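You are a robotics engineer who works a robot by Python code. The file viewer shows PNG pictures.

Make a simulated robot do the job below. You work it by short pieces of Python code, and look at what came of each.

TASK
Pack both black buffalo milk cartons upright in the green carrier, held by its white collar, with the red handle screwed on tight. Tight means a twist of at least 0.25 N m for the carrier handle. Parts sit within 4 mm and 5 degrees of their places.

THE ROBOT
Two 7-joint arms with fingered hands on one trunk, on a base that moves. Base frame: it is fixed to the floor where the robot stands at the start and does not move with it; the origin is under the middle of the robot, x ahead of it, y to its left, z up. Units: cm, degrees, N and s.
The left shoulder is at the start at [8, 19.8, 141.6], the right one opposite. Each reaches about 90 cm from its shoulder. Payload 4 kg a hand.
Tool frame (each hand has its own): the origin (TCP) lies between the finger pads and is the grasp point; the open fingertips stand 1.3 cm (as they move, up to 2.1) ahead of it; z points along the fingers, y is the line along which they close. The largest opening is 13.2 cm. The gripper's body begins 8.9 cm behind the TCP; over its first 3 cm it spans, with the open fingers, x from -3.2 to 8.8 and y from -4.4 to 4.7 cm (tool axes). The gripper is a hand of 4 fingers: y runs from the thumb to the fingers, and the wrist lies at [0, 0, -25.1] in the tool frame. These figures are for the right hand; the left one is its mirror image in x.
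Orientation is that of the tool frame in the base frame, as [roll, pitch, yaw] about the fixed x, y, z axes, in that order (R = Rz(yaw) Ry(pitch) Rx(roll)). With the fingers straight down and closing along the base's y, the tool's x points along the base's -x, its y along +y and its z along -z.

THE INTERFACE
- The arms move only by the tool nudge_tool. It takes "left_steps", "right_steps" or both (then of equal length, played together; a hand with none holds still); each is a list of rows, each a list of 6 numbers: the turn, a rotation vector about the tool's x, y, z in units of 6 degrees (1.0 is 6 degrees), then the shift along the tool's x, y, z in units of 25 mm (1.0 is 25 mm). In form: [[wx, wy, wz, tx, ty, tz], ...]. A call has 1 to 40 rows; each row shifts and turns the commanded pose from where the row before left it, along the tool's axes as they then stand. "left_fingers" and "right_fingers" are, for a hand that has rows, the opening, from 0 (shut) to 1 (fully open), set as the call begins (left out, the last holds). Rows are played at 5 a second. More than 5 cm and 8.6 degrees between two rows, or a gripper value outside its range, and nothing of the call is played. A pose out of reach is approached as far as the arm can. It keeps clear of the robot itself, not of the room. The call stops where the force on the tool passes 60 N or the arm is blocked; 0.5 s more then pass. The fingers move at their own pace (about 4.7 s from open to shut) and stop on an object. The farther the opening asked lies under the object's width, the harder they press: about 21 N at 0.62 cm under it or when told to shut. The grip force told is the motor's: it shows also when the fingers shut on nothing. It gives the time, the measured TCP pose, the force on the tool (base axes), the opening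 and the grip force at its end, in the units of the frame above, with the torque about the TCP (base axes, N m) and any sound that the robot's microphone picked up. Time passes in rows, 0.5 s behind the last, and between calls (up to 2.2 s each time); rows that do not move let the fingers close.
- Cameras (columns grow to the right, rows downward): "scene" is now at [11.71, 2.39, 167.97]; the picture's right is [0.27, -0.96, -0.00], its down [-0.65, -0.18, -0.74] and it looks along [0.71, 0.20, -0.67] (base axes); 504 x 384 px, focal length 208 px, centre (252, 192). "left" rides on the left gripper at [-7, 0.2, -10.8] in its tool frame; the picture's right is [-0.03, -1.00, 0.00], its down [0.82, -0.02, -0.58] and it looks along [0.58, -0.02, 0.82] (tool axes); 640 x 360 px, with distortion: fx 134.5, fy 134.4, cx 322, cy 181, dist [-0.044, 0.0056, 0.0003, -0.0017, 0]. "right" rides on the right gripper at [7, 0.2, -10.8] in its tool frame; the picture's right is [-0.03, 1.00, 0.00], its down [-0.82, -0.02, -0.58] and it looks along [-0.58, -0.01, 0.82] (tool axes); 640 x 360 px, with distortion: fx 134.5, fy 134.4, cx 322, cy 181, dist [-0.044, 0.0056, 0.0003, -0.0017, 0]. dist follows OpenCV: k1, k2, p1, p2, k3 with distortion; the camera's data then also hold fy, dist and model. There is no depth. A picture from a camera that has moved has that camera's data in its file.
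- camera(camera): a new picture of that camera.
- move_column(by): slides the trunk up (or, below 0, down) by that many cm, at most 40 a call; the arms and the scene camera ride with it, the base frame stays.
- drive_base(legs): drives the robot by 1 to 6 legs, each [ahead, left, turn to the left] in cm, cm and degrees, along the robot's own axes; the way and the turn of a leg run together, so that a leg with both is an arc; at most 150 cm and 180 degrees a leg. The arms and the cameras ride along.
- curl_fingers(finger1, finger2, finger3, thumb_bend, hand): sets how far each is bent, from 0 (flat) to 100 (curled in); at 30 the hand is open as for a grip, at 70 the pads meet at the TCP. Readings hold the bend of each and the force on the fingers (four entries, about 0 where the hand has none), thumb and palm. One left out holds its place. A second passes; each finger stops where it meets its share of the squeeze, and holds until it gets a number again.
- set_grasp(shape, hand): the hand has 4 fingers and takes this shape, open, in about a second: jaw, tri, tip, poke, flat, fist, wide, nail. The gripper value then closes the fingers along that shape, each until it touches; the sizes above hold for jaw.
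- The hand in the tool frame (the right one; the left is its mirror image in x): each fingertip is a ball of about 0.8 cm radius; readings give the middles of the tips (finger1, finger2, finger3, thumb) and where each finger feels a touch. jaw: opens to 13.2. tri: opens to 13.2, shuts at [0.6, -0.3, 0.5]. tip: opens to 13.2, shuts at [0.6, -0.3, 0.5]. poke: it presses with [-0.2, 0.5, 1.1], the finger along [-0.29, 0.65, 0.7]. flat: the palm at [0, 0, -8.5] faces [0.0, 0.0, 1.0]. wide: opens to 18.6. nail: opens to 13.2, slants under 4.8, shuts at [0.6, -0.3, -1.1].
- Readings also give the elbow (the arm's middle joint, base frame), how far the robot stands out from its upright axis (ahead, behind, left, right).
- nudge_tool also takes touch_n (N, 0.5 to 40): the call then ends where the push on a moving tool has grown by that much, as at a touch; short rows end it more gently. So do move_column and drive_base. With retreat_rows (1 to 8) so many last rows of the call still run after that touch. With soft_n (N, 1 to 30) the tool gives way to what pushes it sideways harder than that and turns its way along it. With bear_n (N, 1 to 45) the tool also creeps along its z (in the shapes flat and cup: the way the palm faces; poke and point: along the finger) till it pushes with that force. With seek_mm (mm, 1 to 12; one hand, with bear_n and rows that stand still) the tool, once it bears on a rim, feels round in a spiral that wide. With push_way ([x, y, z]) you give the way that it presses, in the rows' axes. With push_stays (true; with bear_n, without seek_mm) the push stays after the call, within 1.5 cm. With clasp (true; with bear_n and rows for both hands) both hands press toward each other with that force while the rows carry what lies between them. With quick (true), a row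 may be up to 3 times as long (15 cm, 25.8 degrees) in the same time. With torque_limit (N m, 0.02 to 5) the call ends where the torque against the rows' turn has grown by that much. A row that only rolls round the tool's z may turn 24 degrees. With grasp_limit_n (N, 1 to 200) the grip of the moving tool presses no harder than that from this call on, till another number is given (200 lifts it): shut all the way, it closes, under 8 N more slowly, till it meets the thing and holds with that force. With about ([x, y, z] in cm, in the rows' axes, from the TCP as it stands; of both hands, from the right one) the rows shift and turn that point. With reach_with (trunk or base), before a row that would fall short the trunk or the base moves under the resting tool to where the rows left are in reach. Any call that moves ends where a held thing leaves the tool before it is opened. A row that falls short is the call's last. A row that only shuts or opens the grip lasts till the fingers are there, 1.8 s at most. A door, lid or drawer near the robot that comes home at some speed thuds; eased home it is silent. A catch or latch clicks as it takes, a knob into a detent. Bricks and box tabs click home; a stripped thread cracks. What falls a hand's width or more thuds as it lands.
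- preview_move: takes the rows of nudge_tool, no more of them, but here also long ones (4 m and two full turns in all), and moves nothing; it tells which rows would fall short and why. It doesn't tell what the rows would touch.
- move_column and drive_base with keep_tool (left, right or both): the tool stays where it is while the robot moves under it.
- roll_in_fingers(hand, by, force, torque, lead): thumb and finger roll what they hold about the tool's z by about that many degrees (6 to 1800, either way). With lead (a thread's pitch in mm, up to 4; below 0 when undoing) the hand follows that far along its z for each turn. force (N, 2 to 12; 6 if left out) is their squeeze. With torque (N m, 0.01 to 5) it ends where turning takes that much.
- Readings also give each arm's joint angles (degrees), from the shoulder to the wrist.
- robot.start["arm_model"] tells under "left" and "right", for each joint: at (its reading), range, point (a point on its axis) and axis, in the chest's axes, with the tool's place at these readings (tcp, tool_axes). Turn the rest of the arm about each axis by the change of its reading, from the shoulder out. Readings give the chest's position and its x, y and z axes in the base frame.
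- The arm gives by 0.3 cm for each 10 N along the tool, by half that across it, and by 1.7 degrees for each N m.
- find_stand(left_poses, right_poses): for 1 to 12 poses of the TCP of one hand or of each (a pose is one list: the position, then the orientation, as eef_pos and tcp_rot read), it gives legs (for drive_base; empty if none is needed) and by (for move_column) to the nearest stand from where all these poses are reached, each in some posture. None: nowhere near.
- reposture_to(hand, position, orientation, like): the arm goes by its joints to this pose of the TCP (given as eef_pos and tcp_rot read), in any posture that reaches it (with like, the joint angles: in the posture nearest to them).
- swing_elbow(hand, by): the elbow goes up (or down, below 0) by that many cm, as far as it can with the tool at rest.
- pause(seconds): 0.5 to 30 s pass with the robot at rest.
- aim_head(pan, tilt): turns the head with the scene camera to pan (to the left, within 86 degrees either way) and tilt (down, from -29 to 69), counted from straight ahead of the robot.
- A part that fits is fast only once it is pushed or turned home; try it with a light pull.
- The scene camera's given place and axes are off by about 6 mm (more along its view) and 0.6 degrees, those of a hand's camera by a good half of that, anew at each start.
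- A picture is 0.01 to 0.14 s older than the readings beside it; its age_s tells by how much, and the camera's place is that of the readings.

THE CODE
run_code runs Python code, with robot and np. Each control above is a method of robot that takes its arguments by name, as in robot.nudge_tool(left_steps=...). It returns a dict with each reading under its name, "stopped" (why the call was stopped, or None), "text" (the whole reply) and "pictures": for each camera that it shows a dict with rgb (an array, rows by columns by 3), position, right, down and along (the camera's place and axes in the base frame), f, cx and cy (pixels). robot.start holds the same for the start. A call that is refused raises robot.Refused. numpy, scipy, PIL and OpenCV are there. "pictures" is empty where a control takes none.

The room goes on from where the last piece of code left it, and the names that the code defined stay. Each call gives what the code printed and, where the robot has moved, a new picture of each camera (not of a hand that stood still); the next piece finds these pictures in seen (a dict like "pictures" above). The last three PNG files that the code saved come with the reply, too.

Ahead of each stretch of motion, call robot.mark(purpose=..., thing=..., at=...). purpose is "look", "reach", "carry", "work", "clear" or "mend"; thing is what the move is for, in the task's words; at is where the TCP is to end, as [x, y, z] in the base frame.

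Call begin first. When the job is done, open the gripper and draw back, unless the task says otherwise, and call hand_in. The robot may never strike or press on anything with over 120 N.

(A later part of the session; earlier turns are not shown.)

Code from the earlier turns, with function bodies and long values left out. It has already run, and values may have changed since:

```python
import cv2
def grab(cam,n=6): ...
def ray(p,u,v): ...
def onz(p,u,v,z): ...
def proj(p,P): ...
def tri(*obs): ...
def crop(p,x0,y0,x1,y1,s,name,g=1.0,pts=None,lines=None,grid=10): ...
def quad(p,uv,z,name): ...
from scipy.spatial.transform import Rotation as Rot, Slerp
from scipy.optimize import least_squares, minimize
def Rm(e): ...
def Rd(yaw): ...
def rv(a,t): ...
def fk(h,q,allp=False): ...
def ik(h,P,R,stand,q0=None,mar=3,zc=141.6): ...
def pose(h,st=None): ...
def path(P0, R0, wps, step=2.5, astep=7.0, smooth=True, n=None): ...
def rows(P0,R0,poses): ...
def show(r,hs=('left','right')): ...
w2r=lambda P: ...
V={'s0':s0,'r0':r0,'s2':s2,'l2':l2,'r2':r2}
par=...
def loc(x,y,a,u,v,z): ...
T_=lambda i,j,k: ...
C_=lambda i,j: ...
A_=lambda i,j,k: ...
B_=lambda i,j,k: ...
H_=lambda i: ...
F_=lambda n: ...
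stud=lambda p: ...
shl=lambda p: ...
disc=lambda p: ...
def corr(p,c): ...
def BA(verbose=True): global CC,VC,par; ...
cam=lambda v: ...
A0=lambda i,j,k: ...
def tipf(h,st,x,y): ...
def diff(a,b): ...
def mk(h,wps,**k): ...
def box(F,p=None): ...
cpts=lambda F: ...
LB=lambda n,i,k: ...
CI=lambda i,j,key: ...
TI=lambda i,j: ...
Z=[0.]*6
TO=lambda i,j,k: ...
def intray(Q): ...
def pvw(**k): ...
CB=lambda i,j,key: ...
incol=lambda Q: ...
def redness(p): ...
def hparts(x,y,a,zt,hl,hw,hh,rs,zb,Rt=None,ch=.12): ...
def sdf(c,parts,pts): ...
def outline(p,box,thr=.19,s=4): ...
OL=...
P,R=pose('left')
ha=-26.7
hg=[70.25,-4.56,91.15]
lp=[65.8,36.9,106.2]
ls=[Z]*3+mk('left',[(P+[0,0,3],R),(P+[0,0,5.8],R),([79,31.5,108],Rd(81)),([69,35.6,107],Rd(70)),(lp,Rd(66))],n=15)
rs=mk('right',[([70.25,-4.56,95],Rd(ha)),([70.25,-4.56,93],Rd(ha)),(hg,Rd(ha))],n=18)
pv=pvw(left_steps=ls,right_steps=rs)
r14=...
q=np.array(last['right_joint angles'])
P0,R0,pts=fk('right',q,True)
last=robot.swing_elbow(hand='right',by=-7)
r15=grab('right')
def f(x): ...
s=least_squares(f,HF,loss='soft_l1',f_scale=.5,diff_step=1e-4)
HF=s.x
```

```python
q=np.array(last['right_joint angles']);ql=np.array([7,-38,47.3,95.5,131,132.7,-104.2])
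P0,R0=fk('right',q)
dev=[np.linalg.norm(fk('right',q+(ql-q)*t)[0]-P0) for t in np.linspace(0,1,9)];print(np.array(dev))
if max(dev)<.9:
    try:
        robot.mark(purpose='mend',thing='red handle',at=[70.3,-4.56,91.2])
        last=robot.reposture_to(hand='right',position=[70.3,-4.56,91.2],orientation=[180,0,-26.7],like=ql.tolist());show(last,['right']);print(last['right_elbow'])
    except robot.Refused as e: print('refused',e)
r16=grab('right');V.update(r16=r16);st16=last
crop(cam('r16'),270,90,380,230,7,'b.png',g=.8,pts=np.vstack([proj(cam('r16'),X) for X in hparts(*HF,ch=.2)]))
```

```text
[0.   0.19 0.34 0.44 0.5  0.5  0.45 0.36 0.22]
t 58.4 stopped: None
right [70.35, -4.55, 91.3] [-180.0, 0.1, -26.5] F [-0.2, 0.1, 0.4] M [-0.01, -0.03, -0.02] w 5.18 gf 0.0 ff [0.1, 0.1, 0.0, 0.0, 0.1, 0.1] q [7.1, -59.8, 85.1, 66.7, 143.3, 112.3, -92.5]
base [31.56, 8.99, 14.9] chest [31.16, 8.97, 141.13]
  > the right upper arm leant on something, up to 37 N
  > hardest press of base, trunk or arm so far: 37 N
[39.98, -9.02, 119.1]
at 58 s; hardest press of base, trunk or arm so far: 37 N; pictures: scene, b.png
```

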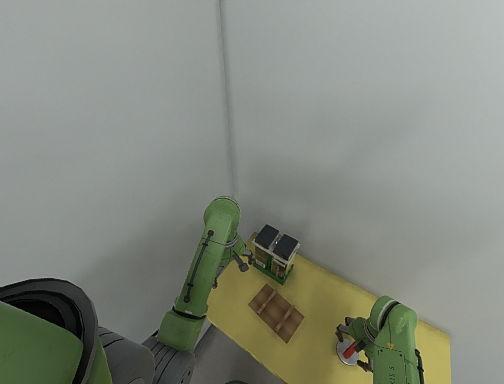

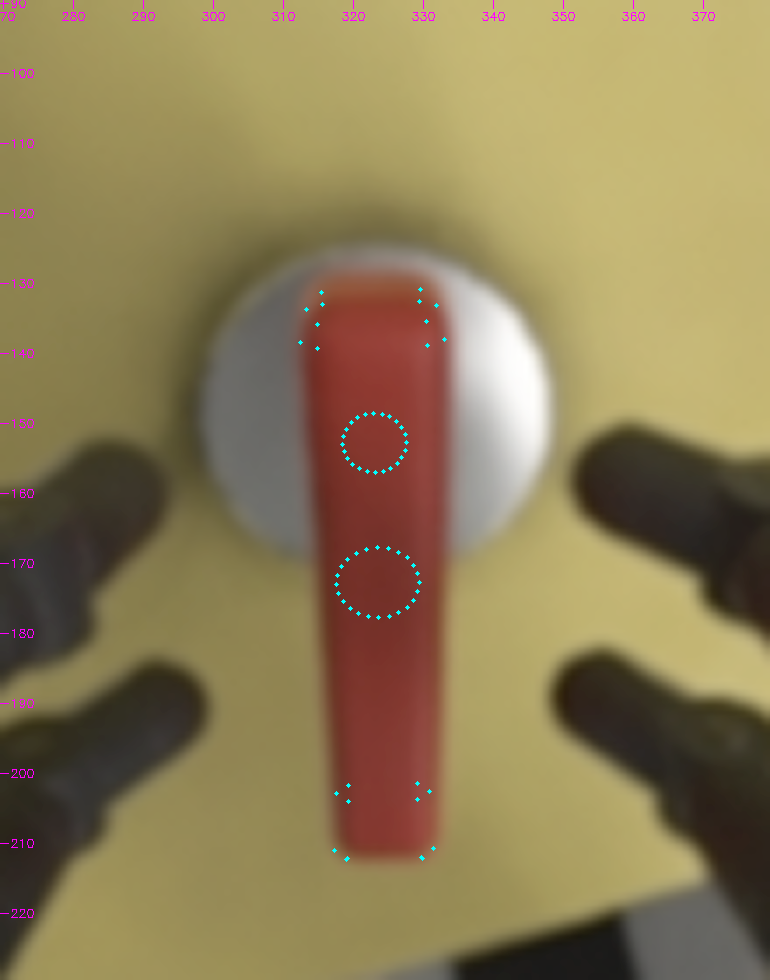

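```python
print(ik('right',[84.25,29.28,108],Rd(0),(26.6,8.2,14.9),[-25,15,55,39,124,142,-100]))
robot.mark(purpose='mend',thing='red handle',at=[70.3,-4.56,91.2])
last=robot.drive_base(legs=[[-5,.5,0]],keep_tool='both');show(last);print(last['right_elbow'])
r17=grab('right');l17=grab('left');V.update(r17=r17,l17=l17);st17=last
crop(cam('r17'),270,90,380,230,7,'b.png',g=.8,pts=np.vstack([proj(cam('r17'),X) for X in hparts(*HF,ch=.2)]))
```

```text
(array([-25.43,  42.88,  33.73,  27.82, 131.76, 131.9 , -97.92]), np.float64(0.0014735951400276022))
t 59.9 stopped: None
left [65.68, 36.94, 106.11] [-179.8, 0.3, 66.1] F [-0.5, -1.3, -0.2] M [0.0, 0.0, -0.01] w 11.13 gf 0.0 ff [0.0, 0.0, 0.0, 0.0, 0.0, 0.0] q [-3.1, -27.1, 87.7, 55.8, 69.5, -158.8, 33.9]
right [70.22, -4.52, 91.18] [179.9, 0.1, -26.6] F [0.3, 0.6, 0.1] M [0.04, -0.01, -0.02] w 5.18 gf 0.1 ff [0.0, 0.0, 0.0, 0.0, 0.0, 0.1] q [6.9, -46.3, 83.4, 56.1, 142.2, 114.3, -93.3]
base [26.05, 8.42, 14.9] chest [26.25, 8.08, 141.09]
  > the right upper arm leant on something, up to 15 N
  > hardest press of base, trunk or arm so far: 37 N
[39.8, -8.55, 118.23]
at 60 s; hardest press of base, trunk or arm so far: 37 N; pictures: scene, b.png
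```

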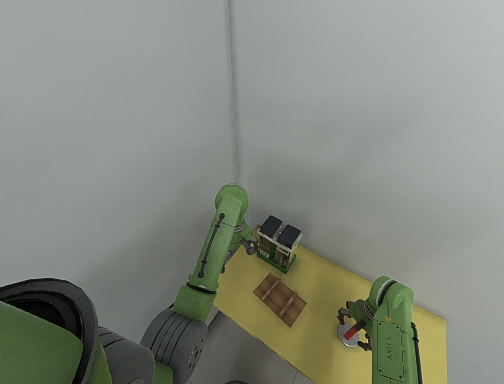

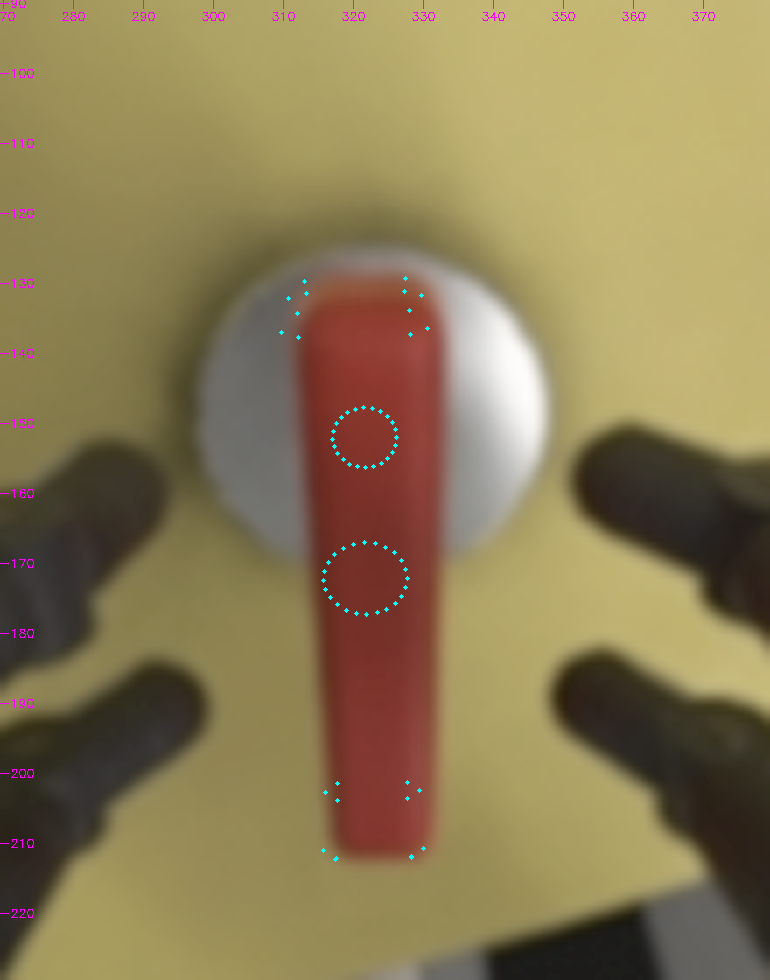

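```python
robot.mark(purpose='reach',thing='red handle',at=[70.25,-4.55,91.2])
last=robot.nudge_tool(right_steps=[Z],right_fingers=0);show(last,['right']);print(last['right_fingertips'])
r18=grab('right');V.update(r18=r18);st18=last
crop(cam('r18'),270,90,380,230,7,'b.png',g=.8)
P,R=pose('right');ht=[84.25,29.28,112.0]
for yw in (-4.2,40):
    rs=mk('right',[(P+[0,0,1.5],R),(P+[0,0,3.6],R),([76,2,103],Rd(-20)),([81,15,113.5],Rd(yw/2-5)),([84,27.5,114],Rd(yw)),(ht,Rd(yw))],n=22)
    print(pvw(right_steps=rs+[[0,0,0,0,0,1.6]]))
```

```text
t 62.1 stopped: None
right [70.28, -4.67, 91.08] [-180.0, 0.1, -26.6] F [-0.4, -0.1, -0.9] M [0.0, 0.0, 0.0] w 1.28 gf 21.5 ff [18.2, 19.5, 18.0, 0.0, 19.8, 0.1] q [7.0, -46.5, 83.4, 56.4, 142.3, 114.2, -93.3]
base [26.09, 8.42, 14.9] chest [26.48, 8.18, 141.07]
  > left_mean force: [-0.11, -0.07, -0.1]
  > right_mean force: [0.13, 0.05, 0.24]
  > right_touch: [[1.93, 1.14, 0.45], [-1.74, 0.79, 0.48], [-1.91, -0.96, 0.38], [1.78, -0.65, 0.49]]
  > right joints allow a turn about the tool's z of: [280.0, -50.0]
  > hardest press of base, trunk or arm so far: 37 N
[[1.83, 1.6, 0.46], [-1.75, 1.32, 0.5], [-1.79, -1.48, 0.42], [1.94, -1.15, 0.53]]
every row is in reach
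every row is in reach
at 62 s; hardest press of base, trunk or arm so far: 37 N; pictures: scene, right, b.png
```

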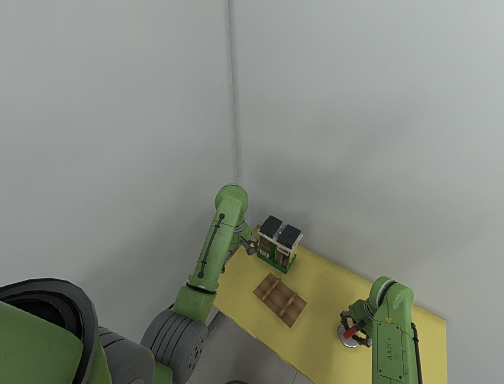

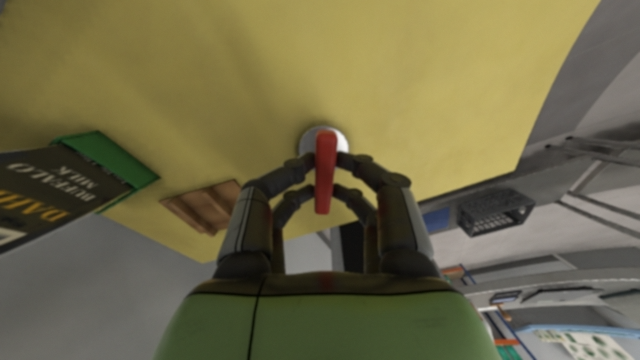

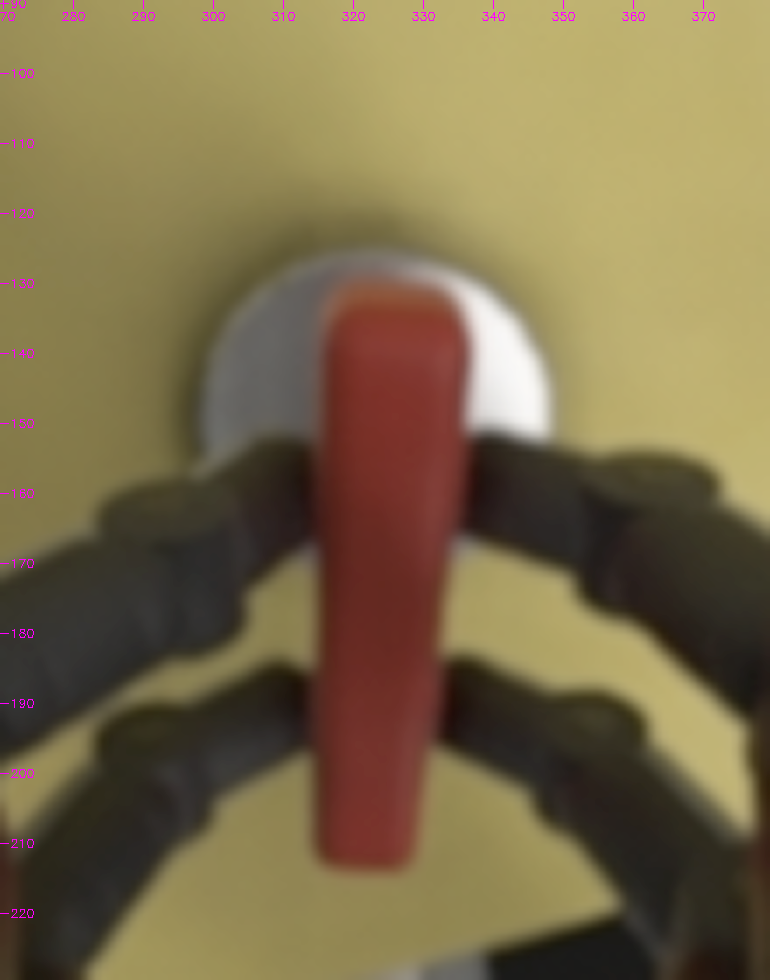

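```python
yw=40
rs=mk('right',[(P+[0,0,1.5],R),(P+[0,0,3.8],R),([77,2,102],Rd(-20)),([81.5,15,113.5],Rd(yw/2-5)),([84,27.5,114],Rd(yw)),(ht,Rd(yw))],n=23)
pv=pvw(right_steps=rs);print(pv,np.array(rs[:5]))
if 'every row is in reach' in pv:
    robot.mark(purpose='carry',thing='red handle',at=ht)
    last=robot.nudge_tool(right_steps=rs);show(last);print(last['right_fingertips'])
    l19=grab('left');s19=grab('scene',10);r19=grab('right');V.update(l19=l19,r19=r19,s19=s19);st19=last
    crop(cam('l19'),0,110,200,270,6,'a.png',g=.7,pts=proj(cam('l19'),[stud(par)]))
    crop(cam('r19'),240,80,410,240,6,'b.png',g=.7,pts=proj(cam('r19'),[stud(par)]))
    crop(s19,240,180,330,280,10,'c.png',g=.6)
```

```text
every row is in reach [[ 0.    0.   -0.   -0.   -0.   -0.42]
 [ 0.    0.    0.    0.03 -0.08 -0.62]
 [-0.    0.   -0.1   0.11 -0.34 -0.69]
 [-0.    0.   -0.21  0.21 -0.6  -0.61]
 [-0.    0.   -0.21  0.26 -0.69 -0.56]]
t 67.9 stopped: None
left [65.82, 37.12, 106.12] [-179.8, 0.3, 66.1] F [-0.2, -0.7, -0.1] M [-0.02, 0.0, 0.03] w 11.13 gf 0.1 ff [0.0, 0.1, 0.0, 0.0, 0.1, 0.0] q [-3.1, -28.0, 89.1, 55.7, 70.0, -159.3, 34.4]
right [84.02, 29.48, 111.99] [-179.9, 0.0, 39.6] F [-0.5, 0.3, 0.4] M [-0.01, 0.03, -0.01] w 1.28 gf 20.7 ff [18.4, 19.3, 18.0, 0.1, 19.7, 0.0] q [-25.6, 44.6, 49.4, 9.8, 132.9, 130.4, -136.6]
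base [26.09, 8.42, 14.9] chest [26.61, 8.35, 140.69]
  > right_touch: [[1.9, 1.11, 0.57], [-1.82, 0.79, 0.51], [-1.93, -1.03, 0.46], [1.77, -0.73, 0.53]]
  > right joints allow a turn about the tool's z of: [330.0, -30.0]
  > hardest press of base, trunk or arm so far: 37 N
[[1.83, 1.6, 0.46], [-1.75, 1.32, 0.5], [-1.79, -1.48, 0.42], [1.94, -1.15, 0.53]]
at 68 s; hardest press of base, trunk or arm so far: 37 N; pictures: scene, right, a.png, b.png, c.png
```

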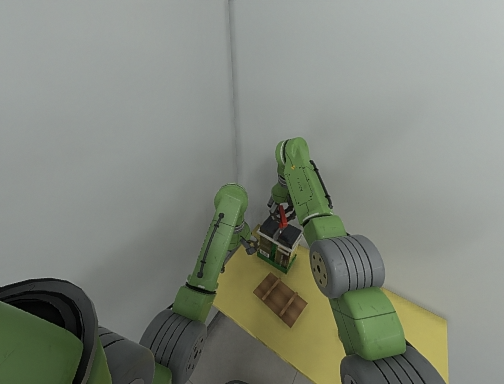

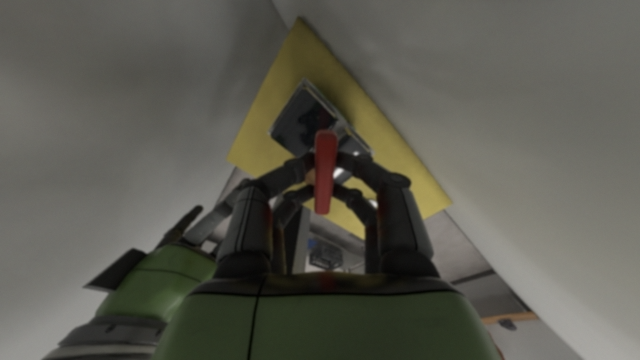

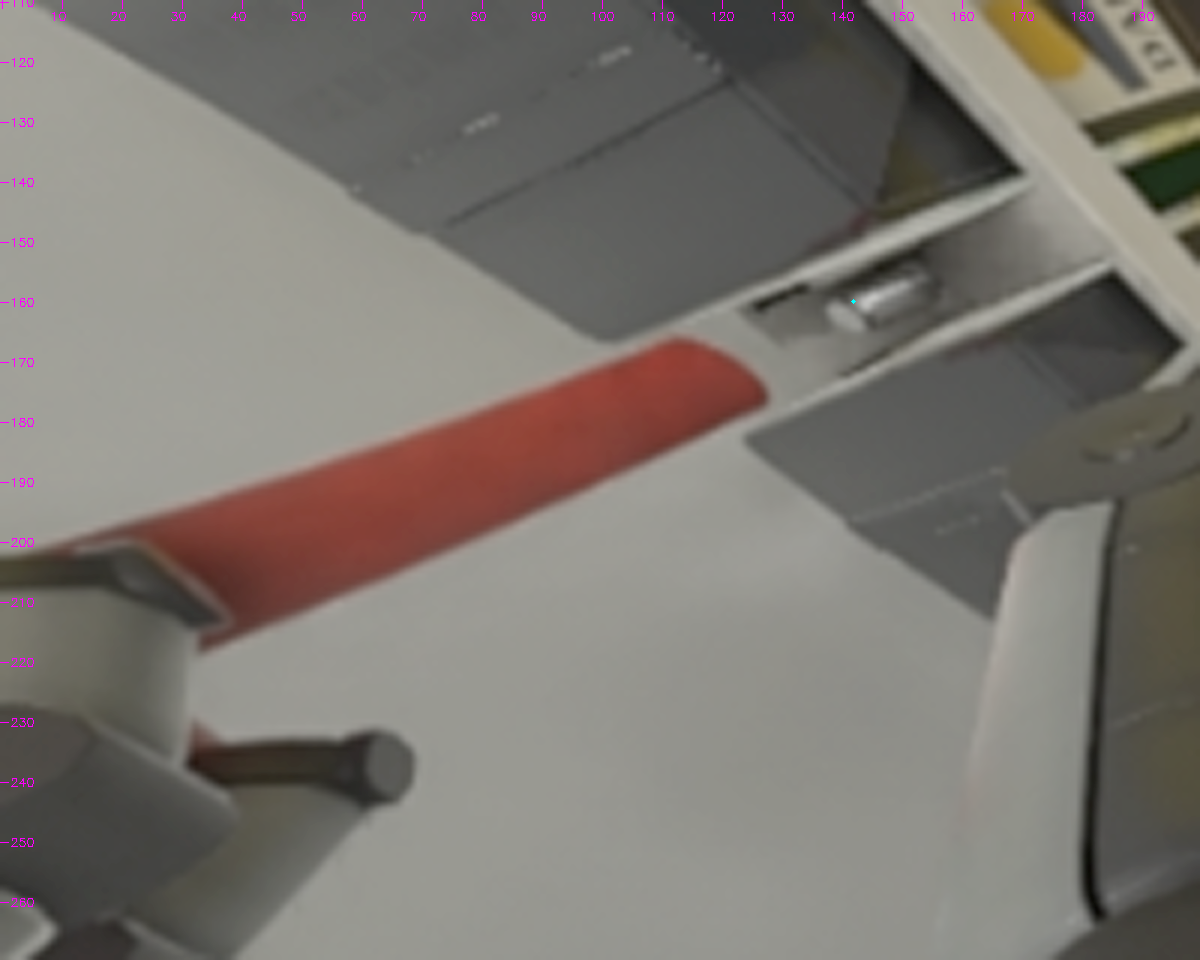

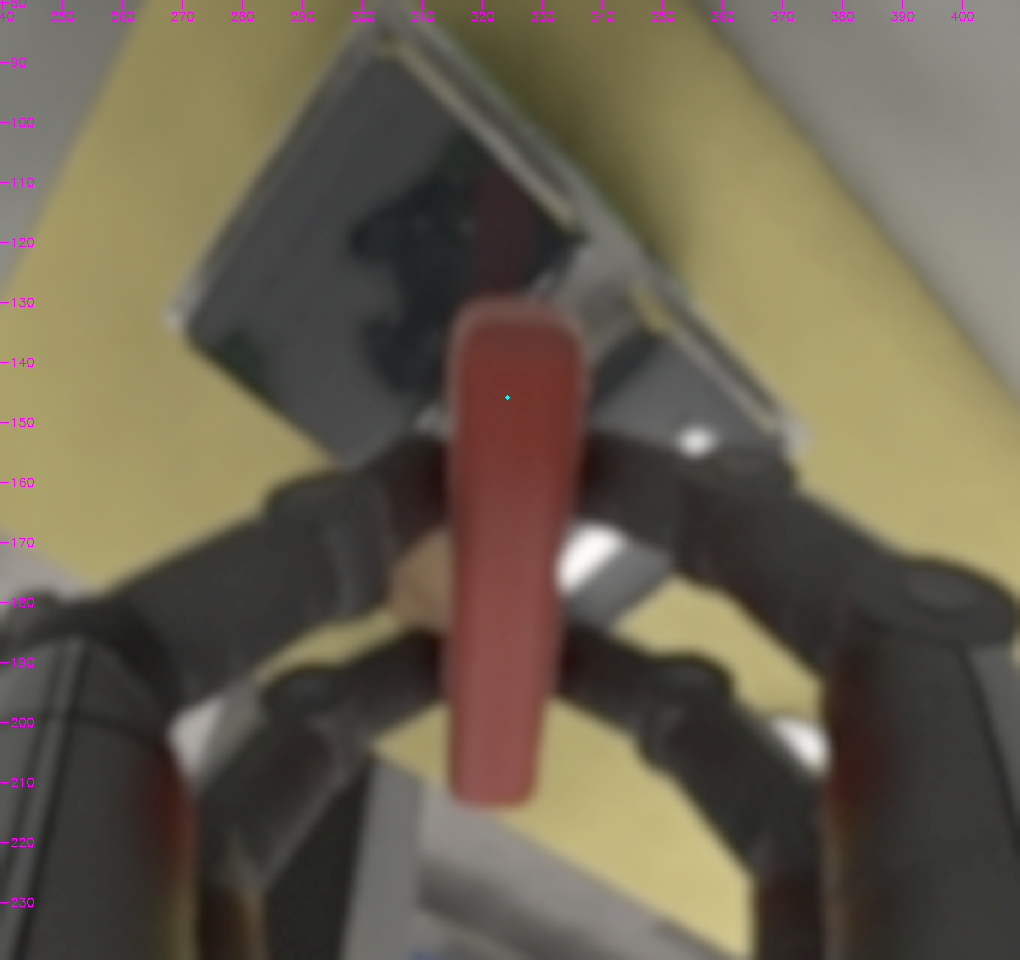

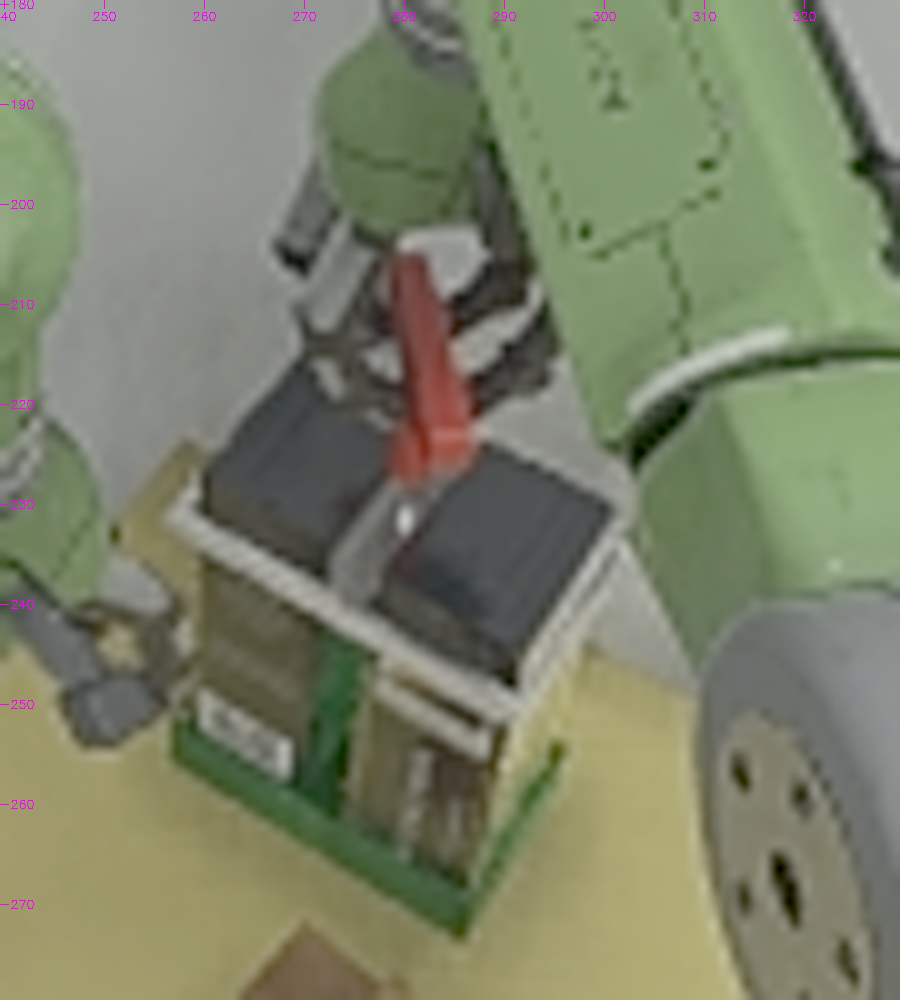

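```python
W=lambda x,y,z:loc(par['tx'],par['ty'],par['ta'],x,y,z)
zc=par['zt']+par['ph']+1.02;zk=103.92
def rect(x0,x1,y0,y1,z): return [W(x0,y0,z),W(x1,y0,z),W(x1,y1,z),W(x0,y1,z),W(x0,y0,z)]
LN=[rect(-4.66,4.66,-7.61,7.61,zc),rect(-3.88,3.88,1.03,6.8,zk),rect(-3.88,3.88,-6.85,-1.08,zk)]
crop(cam('r19'),255,68,385,195,8,'a.png',g=.6,lines=LN)
crop(cam('l19'),100,135,180,195,14,'b.png',g=.7,grid=5)
crop(cam('r19'),255,68,385,195,8,'c.png',g=.6)
```

```text
at 68 s; hardest press of base, trunk or arm so far: 37 N; pictures: a.png, b.png, c.png
```

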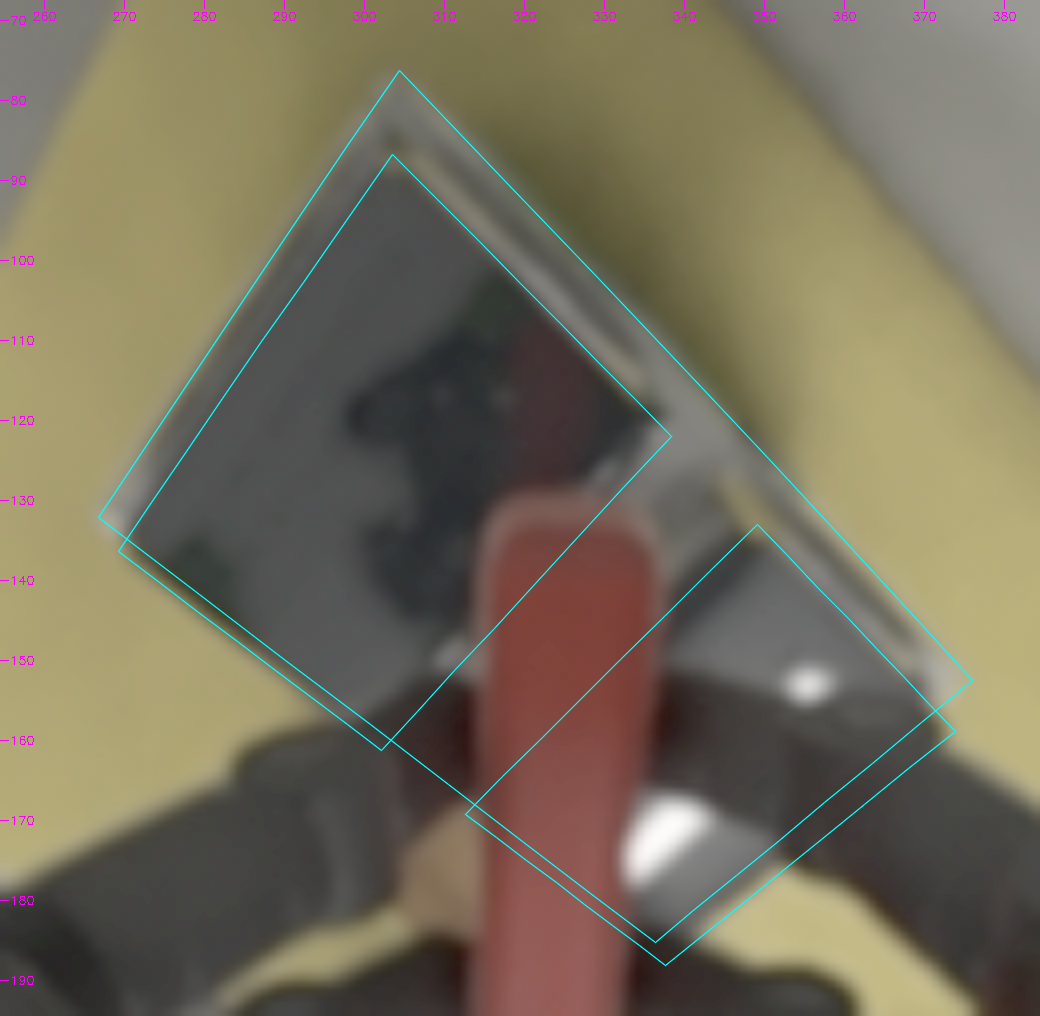

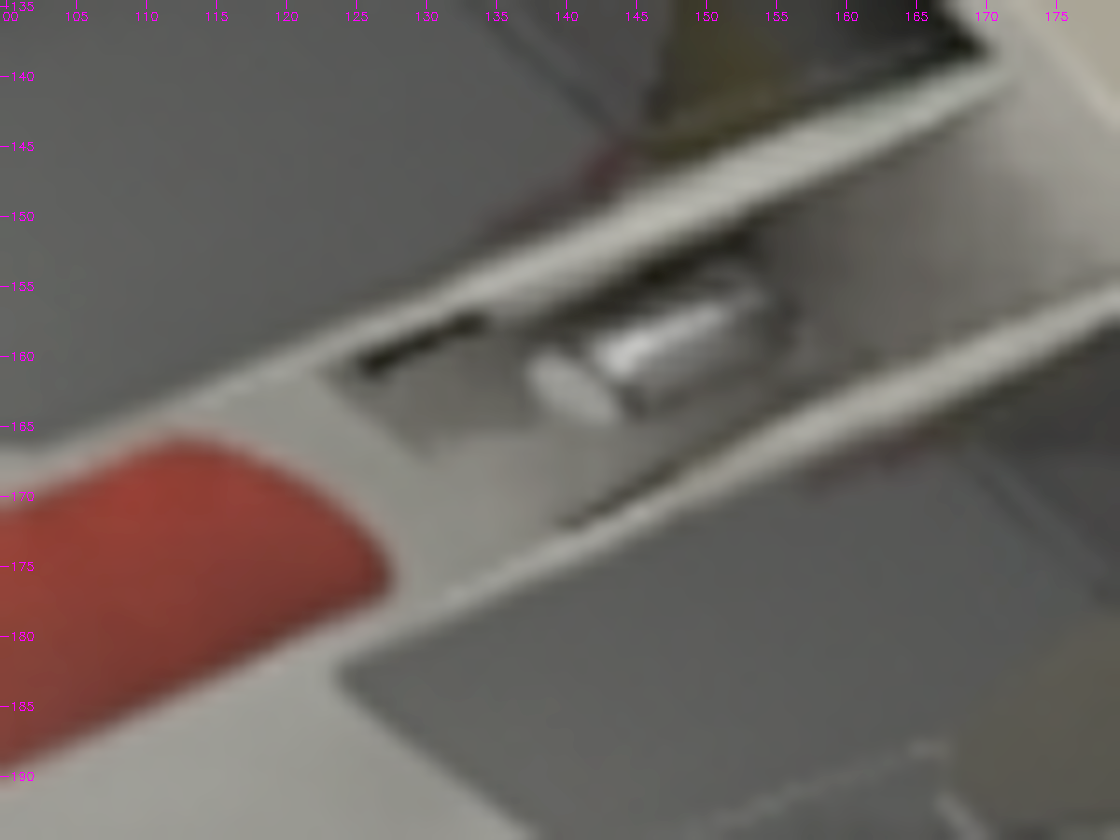

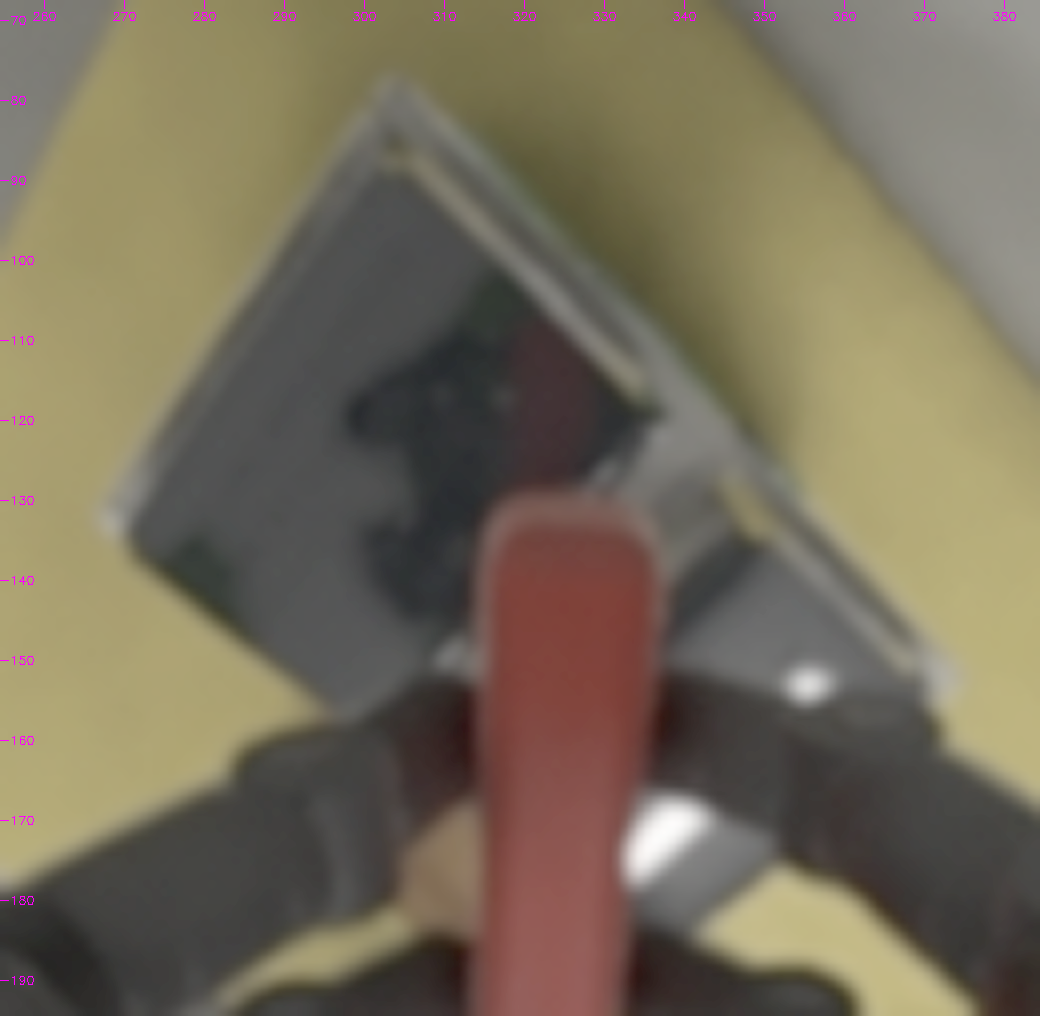

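```python
def shifted(c,X,u,v):
    o,d=ray(c,u,v);e=X-o;c=dict(c);c['position']=o+(e-(e@d)*d);return c
cL=shifted(cam('l19'),stud(par),140.6,162.0);print(cL['position']-cam('l19')['position'])
cR=cam('r19')
cs=[(W(4.66,7.61,zc),304,76.3),(W(-4.66,7.61,zc),266.2,132.6),(W(4.66,-7.61,zc),375.2,152.6)]
print([onz(cR,u,v,zc)-X for X,u,v in cs])
cR=dict(cR);cR['position']=cR['position']-np.mean([onz(cR,u,v,zc)-X for X,u,v in cs],0)
oR=outline(r19,(300,120,345,222),thr=.16);oL=outline(l19,(45,155,135,220),thr=.17)
def f(x):
    hp=hparts(x[0],x[1],0,x[2],*HF[4:7],x[6],x[2]-x[7],Rt=Rm([x[3],x[4],0])@Rm([0,0,x[5]]),ch=.2)
    return np.r_[sdf(cR,hp,oR),sdf(cL,hp[1:],oL),(x[6]-.62)*10,(x[7]-7.1)*10,(x[2]-112.37)*30,x[3]*.5,x[4]*.5]
s=least_squares(f,[84.1,29.4,112.3,0.01,0.01,36,.62,7.1],loss='soft_l1',f_scale=.5,x_scale=[1,1,1,5,5,5,1,1]);x=s.x;print(x,np.sqrt((s.fun**2).mean()))
tip=x[:3]+Rm([x[3],x[4],0])@[0,0,-x[7]];print('top',intray(x[:3]),'tip',intray(tip),'tcp',intray(pose('right')[0]))
# lateral offset along stem from left view only
def onx(c,u,v,x0=0):
    o,d=ray(c,u,v);o=intray(o);d=Rm([0,0,-par['ta']])@d;return o+d*(x0-o[0])/d[0]
Q=np.array([onx(cL,u,v) for u,v in oL]);print(intray(cL['position']))
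for z in np.arange(21.5,25.6,.5):
    m=abs(Q[:,2]-z)<.2
    if m.sum()>1: print(z,round((Q[m,1].max()+Q[m,1].min())/2,3),round(np.ptp(Q[m,1]),2))
print(Q[:,2].min())
```

```text
[-0.13 -0.14 -0.19]
[array([-0.02,  0.04,  0.  ]), array([-0.11,  0.05,  0.  ]), array([-0.1 ,  0.11,  0.  ])]
[ 84.51  29.66 113.25  -2.35  -6.19  35.15   0.68   8.73] 2.6686931721438505
top [ 0.24  0.41 29.59] tip [ 1.2   0.12 20.93] tcp [-0.24  0.19 28.34]
[-21.42   0.16  32.47]
21.5 0.047 1.4
22.0 0.051 1.39
22.5 0.053 1.4
23.0 0.063 1.39
23.5 0.073 1.39
24.0 0.071 1.37
24.5 0.075 1.37
25.0 0.077 1.37
25.5 0.759 0.03
21.138819759563226
at 68 s; hardest press of base, trunk or arm so far: 37 N; pictures: none, as the robot has not moved
```

```python
o18=outline(r18,(300,115,345,222));o18=o18[(o18[:,1]<150)|((o18[:,1]>170)&(o18[:,1]<183))|(o18[:,1]>198)]
def f(x): return sdf(cR,hparts(x[0],x[1],x[2],cR['position'][2]-dzc,*HF[4:8],100,ch=.2)[:1],o18)
for v in ('r14','r18'):
    dzc=cam(v)['position'][2]-HF[3]
    s=least_squares(f,[84.1,29.4,36],loss='soft_l1',f_scale=.5);print(v,s.x,np.sqrt((s.fun**2).mean()),intray(np.r_[s.x[:2],112]))
c=shifted(cam('s19'),W(-4.41,-7.3,par['zt']),285.8,273.8)
print(proj(c,[stud(par),W(0,0,105.15)]))
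crop(c,265,198,300,243,22,'a.png',g=.7,grid=5,pts=np.vstack([proj(c,X) for X in hparts(*s.x,112.3,*HF[4:7],.69,105.15,ch=.2)]))
```

```text
r14 [84.12 29.26 35.7 ] 0.3514455820113031 [-0.12 -0.03 28.35]
r18 [84.1  29.24 35.7 ] 0.3843470034766303 [-0.14 -0.04 28.35]
[[279.96 229.97]
 [280.47 226.58]]
at 68 s; hardest press of base, trunk or arm so far: 37 N; pictures: a.png
```

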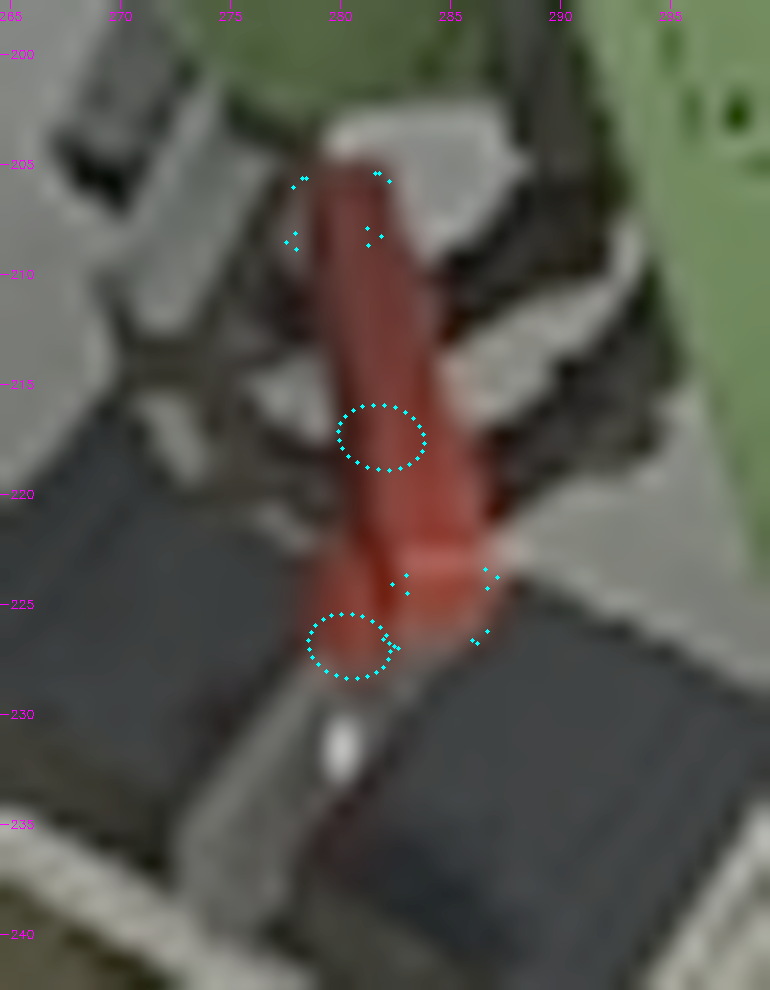

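```python
P,R=pose('right');d=Rm([0,0,par['ta']])@np.array([.14,-.04,0])
ps=[(P+d+[0,0,-z],R) for z in (.5,1.0,1.4,1.7,1.95,2.15,2.35,2.55,2.75,2.95,3.15,3.35,3.55)]
robot.mark(purpose='carry',thing='red handle',at=(P+d+[0,0,-2.4]).tolist())
last=robot.nudge_tool(right_steps=rows(P,R,ps),touch_n=3);show(last,['right'])
def stem(save='a.png'):
    global lN
    lN=grab('left');c=corr(lN,CC['l'])
    # register against l19 on the carrier
    a=cv2.cvtColor(l19['rgb'],cv2.COLOR_RGB2GRAY).astype(np.float32);b=cv2.cvtColor(lN['rgb'],cv2.COLOR_RGB2GRAY).astype(np.float32)
    up=lambda z:cv2.resize(z,None,fx=8,fy=8,interpolation=cv2.INTER_CUBIC)
    m=cv2.matchTemplate(up(b[114:176,150:206]),up(a[120:170,156:200]),cv2.TM_CCOEFF_NORMED);_,sc,_,ml=cv2.minMaxLoc(m);sh=np.array(ml)/8-6
    X=W(-4,0,zc);u=proj(cL,X)[0]+sh;c=shifted(cL,X,*u)
    o=outline(lN,(45,140,170,220),thr=.15);Q=np.array([onx(c,u,v) for u,v in o])
    z0=Q[:,2].min()+.38;ys=[]
    for z in z0+np.array([.5,1.5,2.5,3.5]):
        k=abs(Q[:,2]-z)<.2
        if k.sum()>1: ys.append((round(float(Q[k,1].max()+Q[k,1].min())/2,2),round(float(np.ptp(Q[k,1])),2)))
    print('shift',sh,round(sc,2),'tip z %.2f (stud top 19.43, collar top 17.99)'%z0,ys)
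    if save: crop(lN,70,120,200,215,9,save,g=.7)
stem()
```

```text
t 71.1 stopped: stopped in row 13 (right hand): the force on the tool changed by as much as was asked; the commanded pose now lies on the row's line, as far along as the tool got
right [84.27, 29.44, 108.82] [-179.7, 0.0, 39.8] F [-0.3, 1.1, -0.2] M [0.05, -0.01, 0.03] w 1.28 gf 21.1 ff [18.5, 19.4, 18.1, 0.0, 20.9, 0.1] q [-25.4, 42.8, 46.0, 12.7, 135.5, 126.4, -134.3]
base [26.09, 8.42, 14.9] chest [26.59, 8.36, 140.69]
  > right_touch: [[1.95, 1.1, 0.53], [-1.75, 0.84, 0.56], [-1.9, -0.99, 0.36], [1.76, -0.66, 0.52]]
  > right joints allow a turn about the tool's z of: [320.0, -40.0]
  > hardest press of base, trunk or arm so far: 37 N
  > stopped in row 13 (right hand): the force on the tool changed by as much as was asked; the commanded pose now lies on the row's line, as far along as the tool got
shift [-0.25  0.  ] 0.99 tip z 22.57 (stud top 19.43, collar top 17.99) [(-0.98, 0.44), (-0.64, 0.14), (0.01, 0.17), (0.51, 0.04)]
at 71 s; hardest press of base, trunk or arm so far: 37 N; pictures: scene, right, a.png
```

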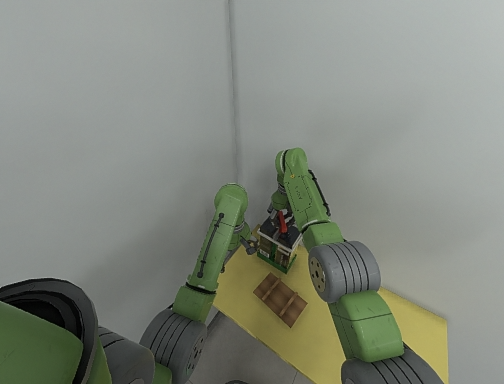

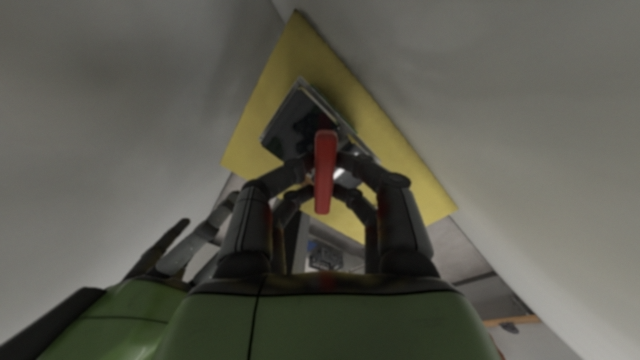

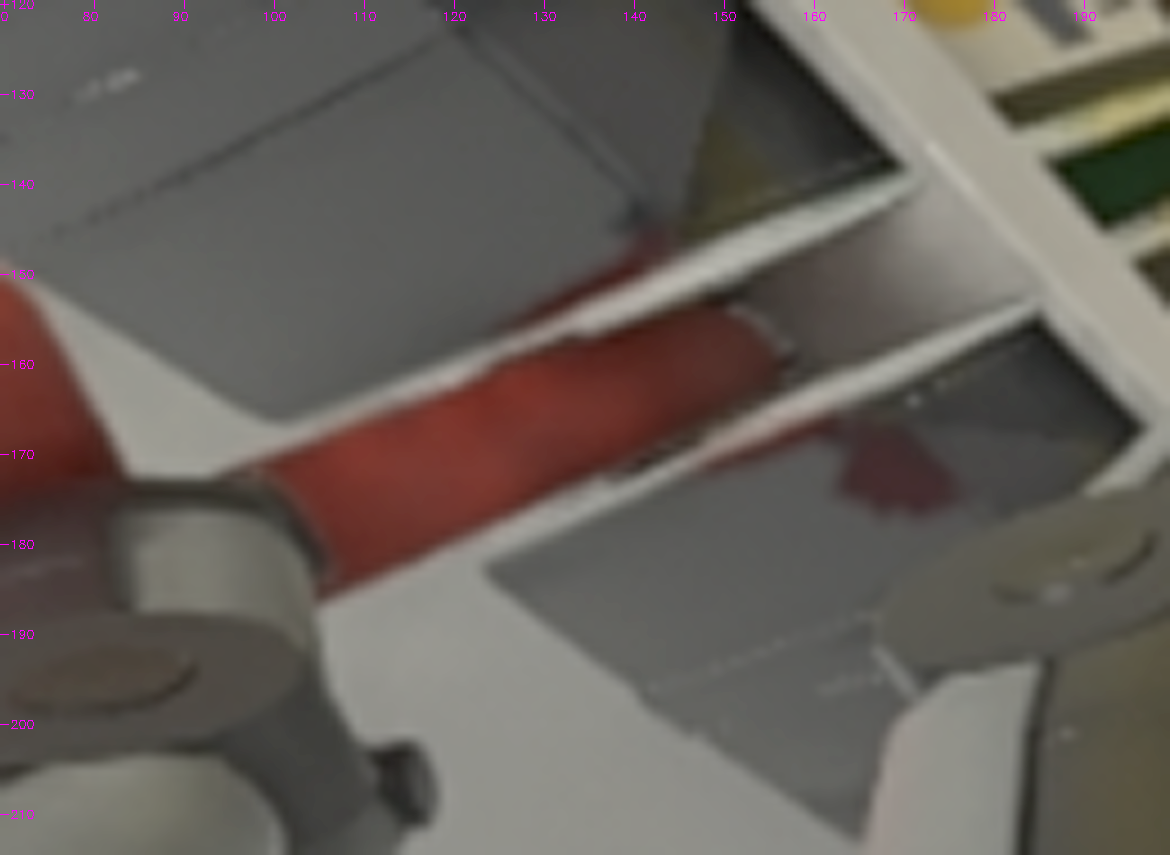

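```python
def stem(save='a.png'):
    global lN
    lN=grab('left')
    a=cv2.cvtColor(l19['rgb'],cv2.COLOR_RGB2GRAY).astype(np.float32);b=cv2.cvtColor(lN['rgb'],cv2.COLOR_RGB2GRAY).astype(np.float32)
    up=lambda z:cv2.resize(z,None,fx=8,fy=8,interpolation=cv2.INTER_CUBIC)
    def reg(x0,y0,x1,y1):
        m=cv2.matchTemplate(up(b[y0-6:y1+6,x0-6:x1+6]),up(a[y0:y1,x0:x1]),cv2.TM_CCOEFF_NORMED);_,sc,_,ml=cv2.minMaxLoc(m);return np.array(ml)/8-6,round(sc,2)
    sh,sc=reg(165,115,205,160);sb,_=reg(235,55,310,110)
    X=W(-4,0,zc);u=proj(cL,X)[0]+sh;c=shifted(cL,X,*u)
    zs=np.arange(17.2,20,.02);uv=proj(c,[W(-.69,0,par['zt']+z) for z in zs]).astype(np.float32)
    rr=cv2.remap(redness(lN).astype(np.float32),uv[None,:,0],uv[None,:,1],cv2.INTER_LINEAR)[0]
    th=(rr[:10].mean()+rr[70:90].mean())/2;print('shift',sh,sc,'board',sb,'tip z %.2f'%zs[np.argmax(rr>th)])
    if save: crop(lN,70,120,200,215,9,save,g=.7)
stem(None)
AB=[.08,.07,0]
rs=[[0,0,w/6,0,0,0] for w in [6,10]+[12]*23+[8]]
print(pvw(right_steps=rs))
robot.mark(purpose='work',thing='red handle',at=[84.25,29.3,108.5])
last=robot.nudge_tool(right_steps=rs,bear_n=4,torque_limit=.15,about=AB);show(last,['right']);print(last['right_fingertips'])
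stem()
```

```text
shift [-0.12  0.  ] 0.99 board [ 0.   -0.12] tip z 18.42
every row is in reach
t 76.7 stopped: None
right [84.36, 29.45, 108.59] [-179.9, -0.1, 99.8] F [-2.3, 1.1, 4.0] M [0.06, 0.03, 0.07] w 1.29 gf 21.3 ff [19.1, 19.6, 18.9, 0.0, 22.2, 0.0] q [-25.3, 54.4, 2.3, 57.5, 117.2, 151.4, 147.3]
base [26.09, 8.42, 14.9] chest [26.52, 8.5, 140.69]
  > right_touch: [[1.88, 1.09, 0.55], [-1.84, 0.82, 0.5], [-1.88, -0.96, 0.49], [1.73, -0.73, 0.51]]
  > right joints allow a turn about the tool's z of: [20.0, -340.0]
  > hardest press of base, trunk or arm so far: 37 N
[[1.79, 1.52, 0.5], [-1.75, 1.32, 0.5], [-1.79, -1.48, 0.42], [1.94, -1.15, 0.53]]
shift [-0.25  0.38] 0.99 board [-0.25  0.25] tip z 18.34
at 77 s; hardest press of base, trunk or arm so far: 37 N; pictures: scene, right, a.png
```

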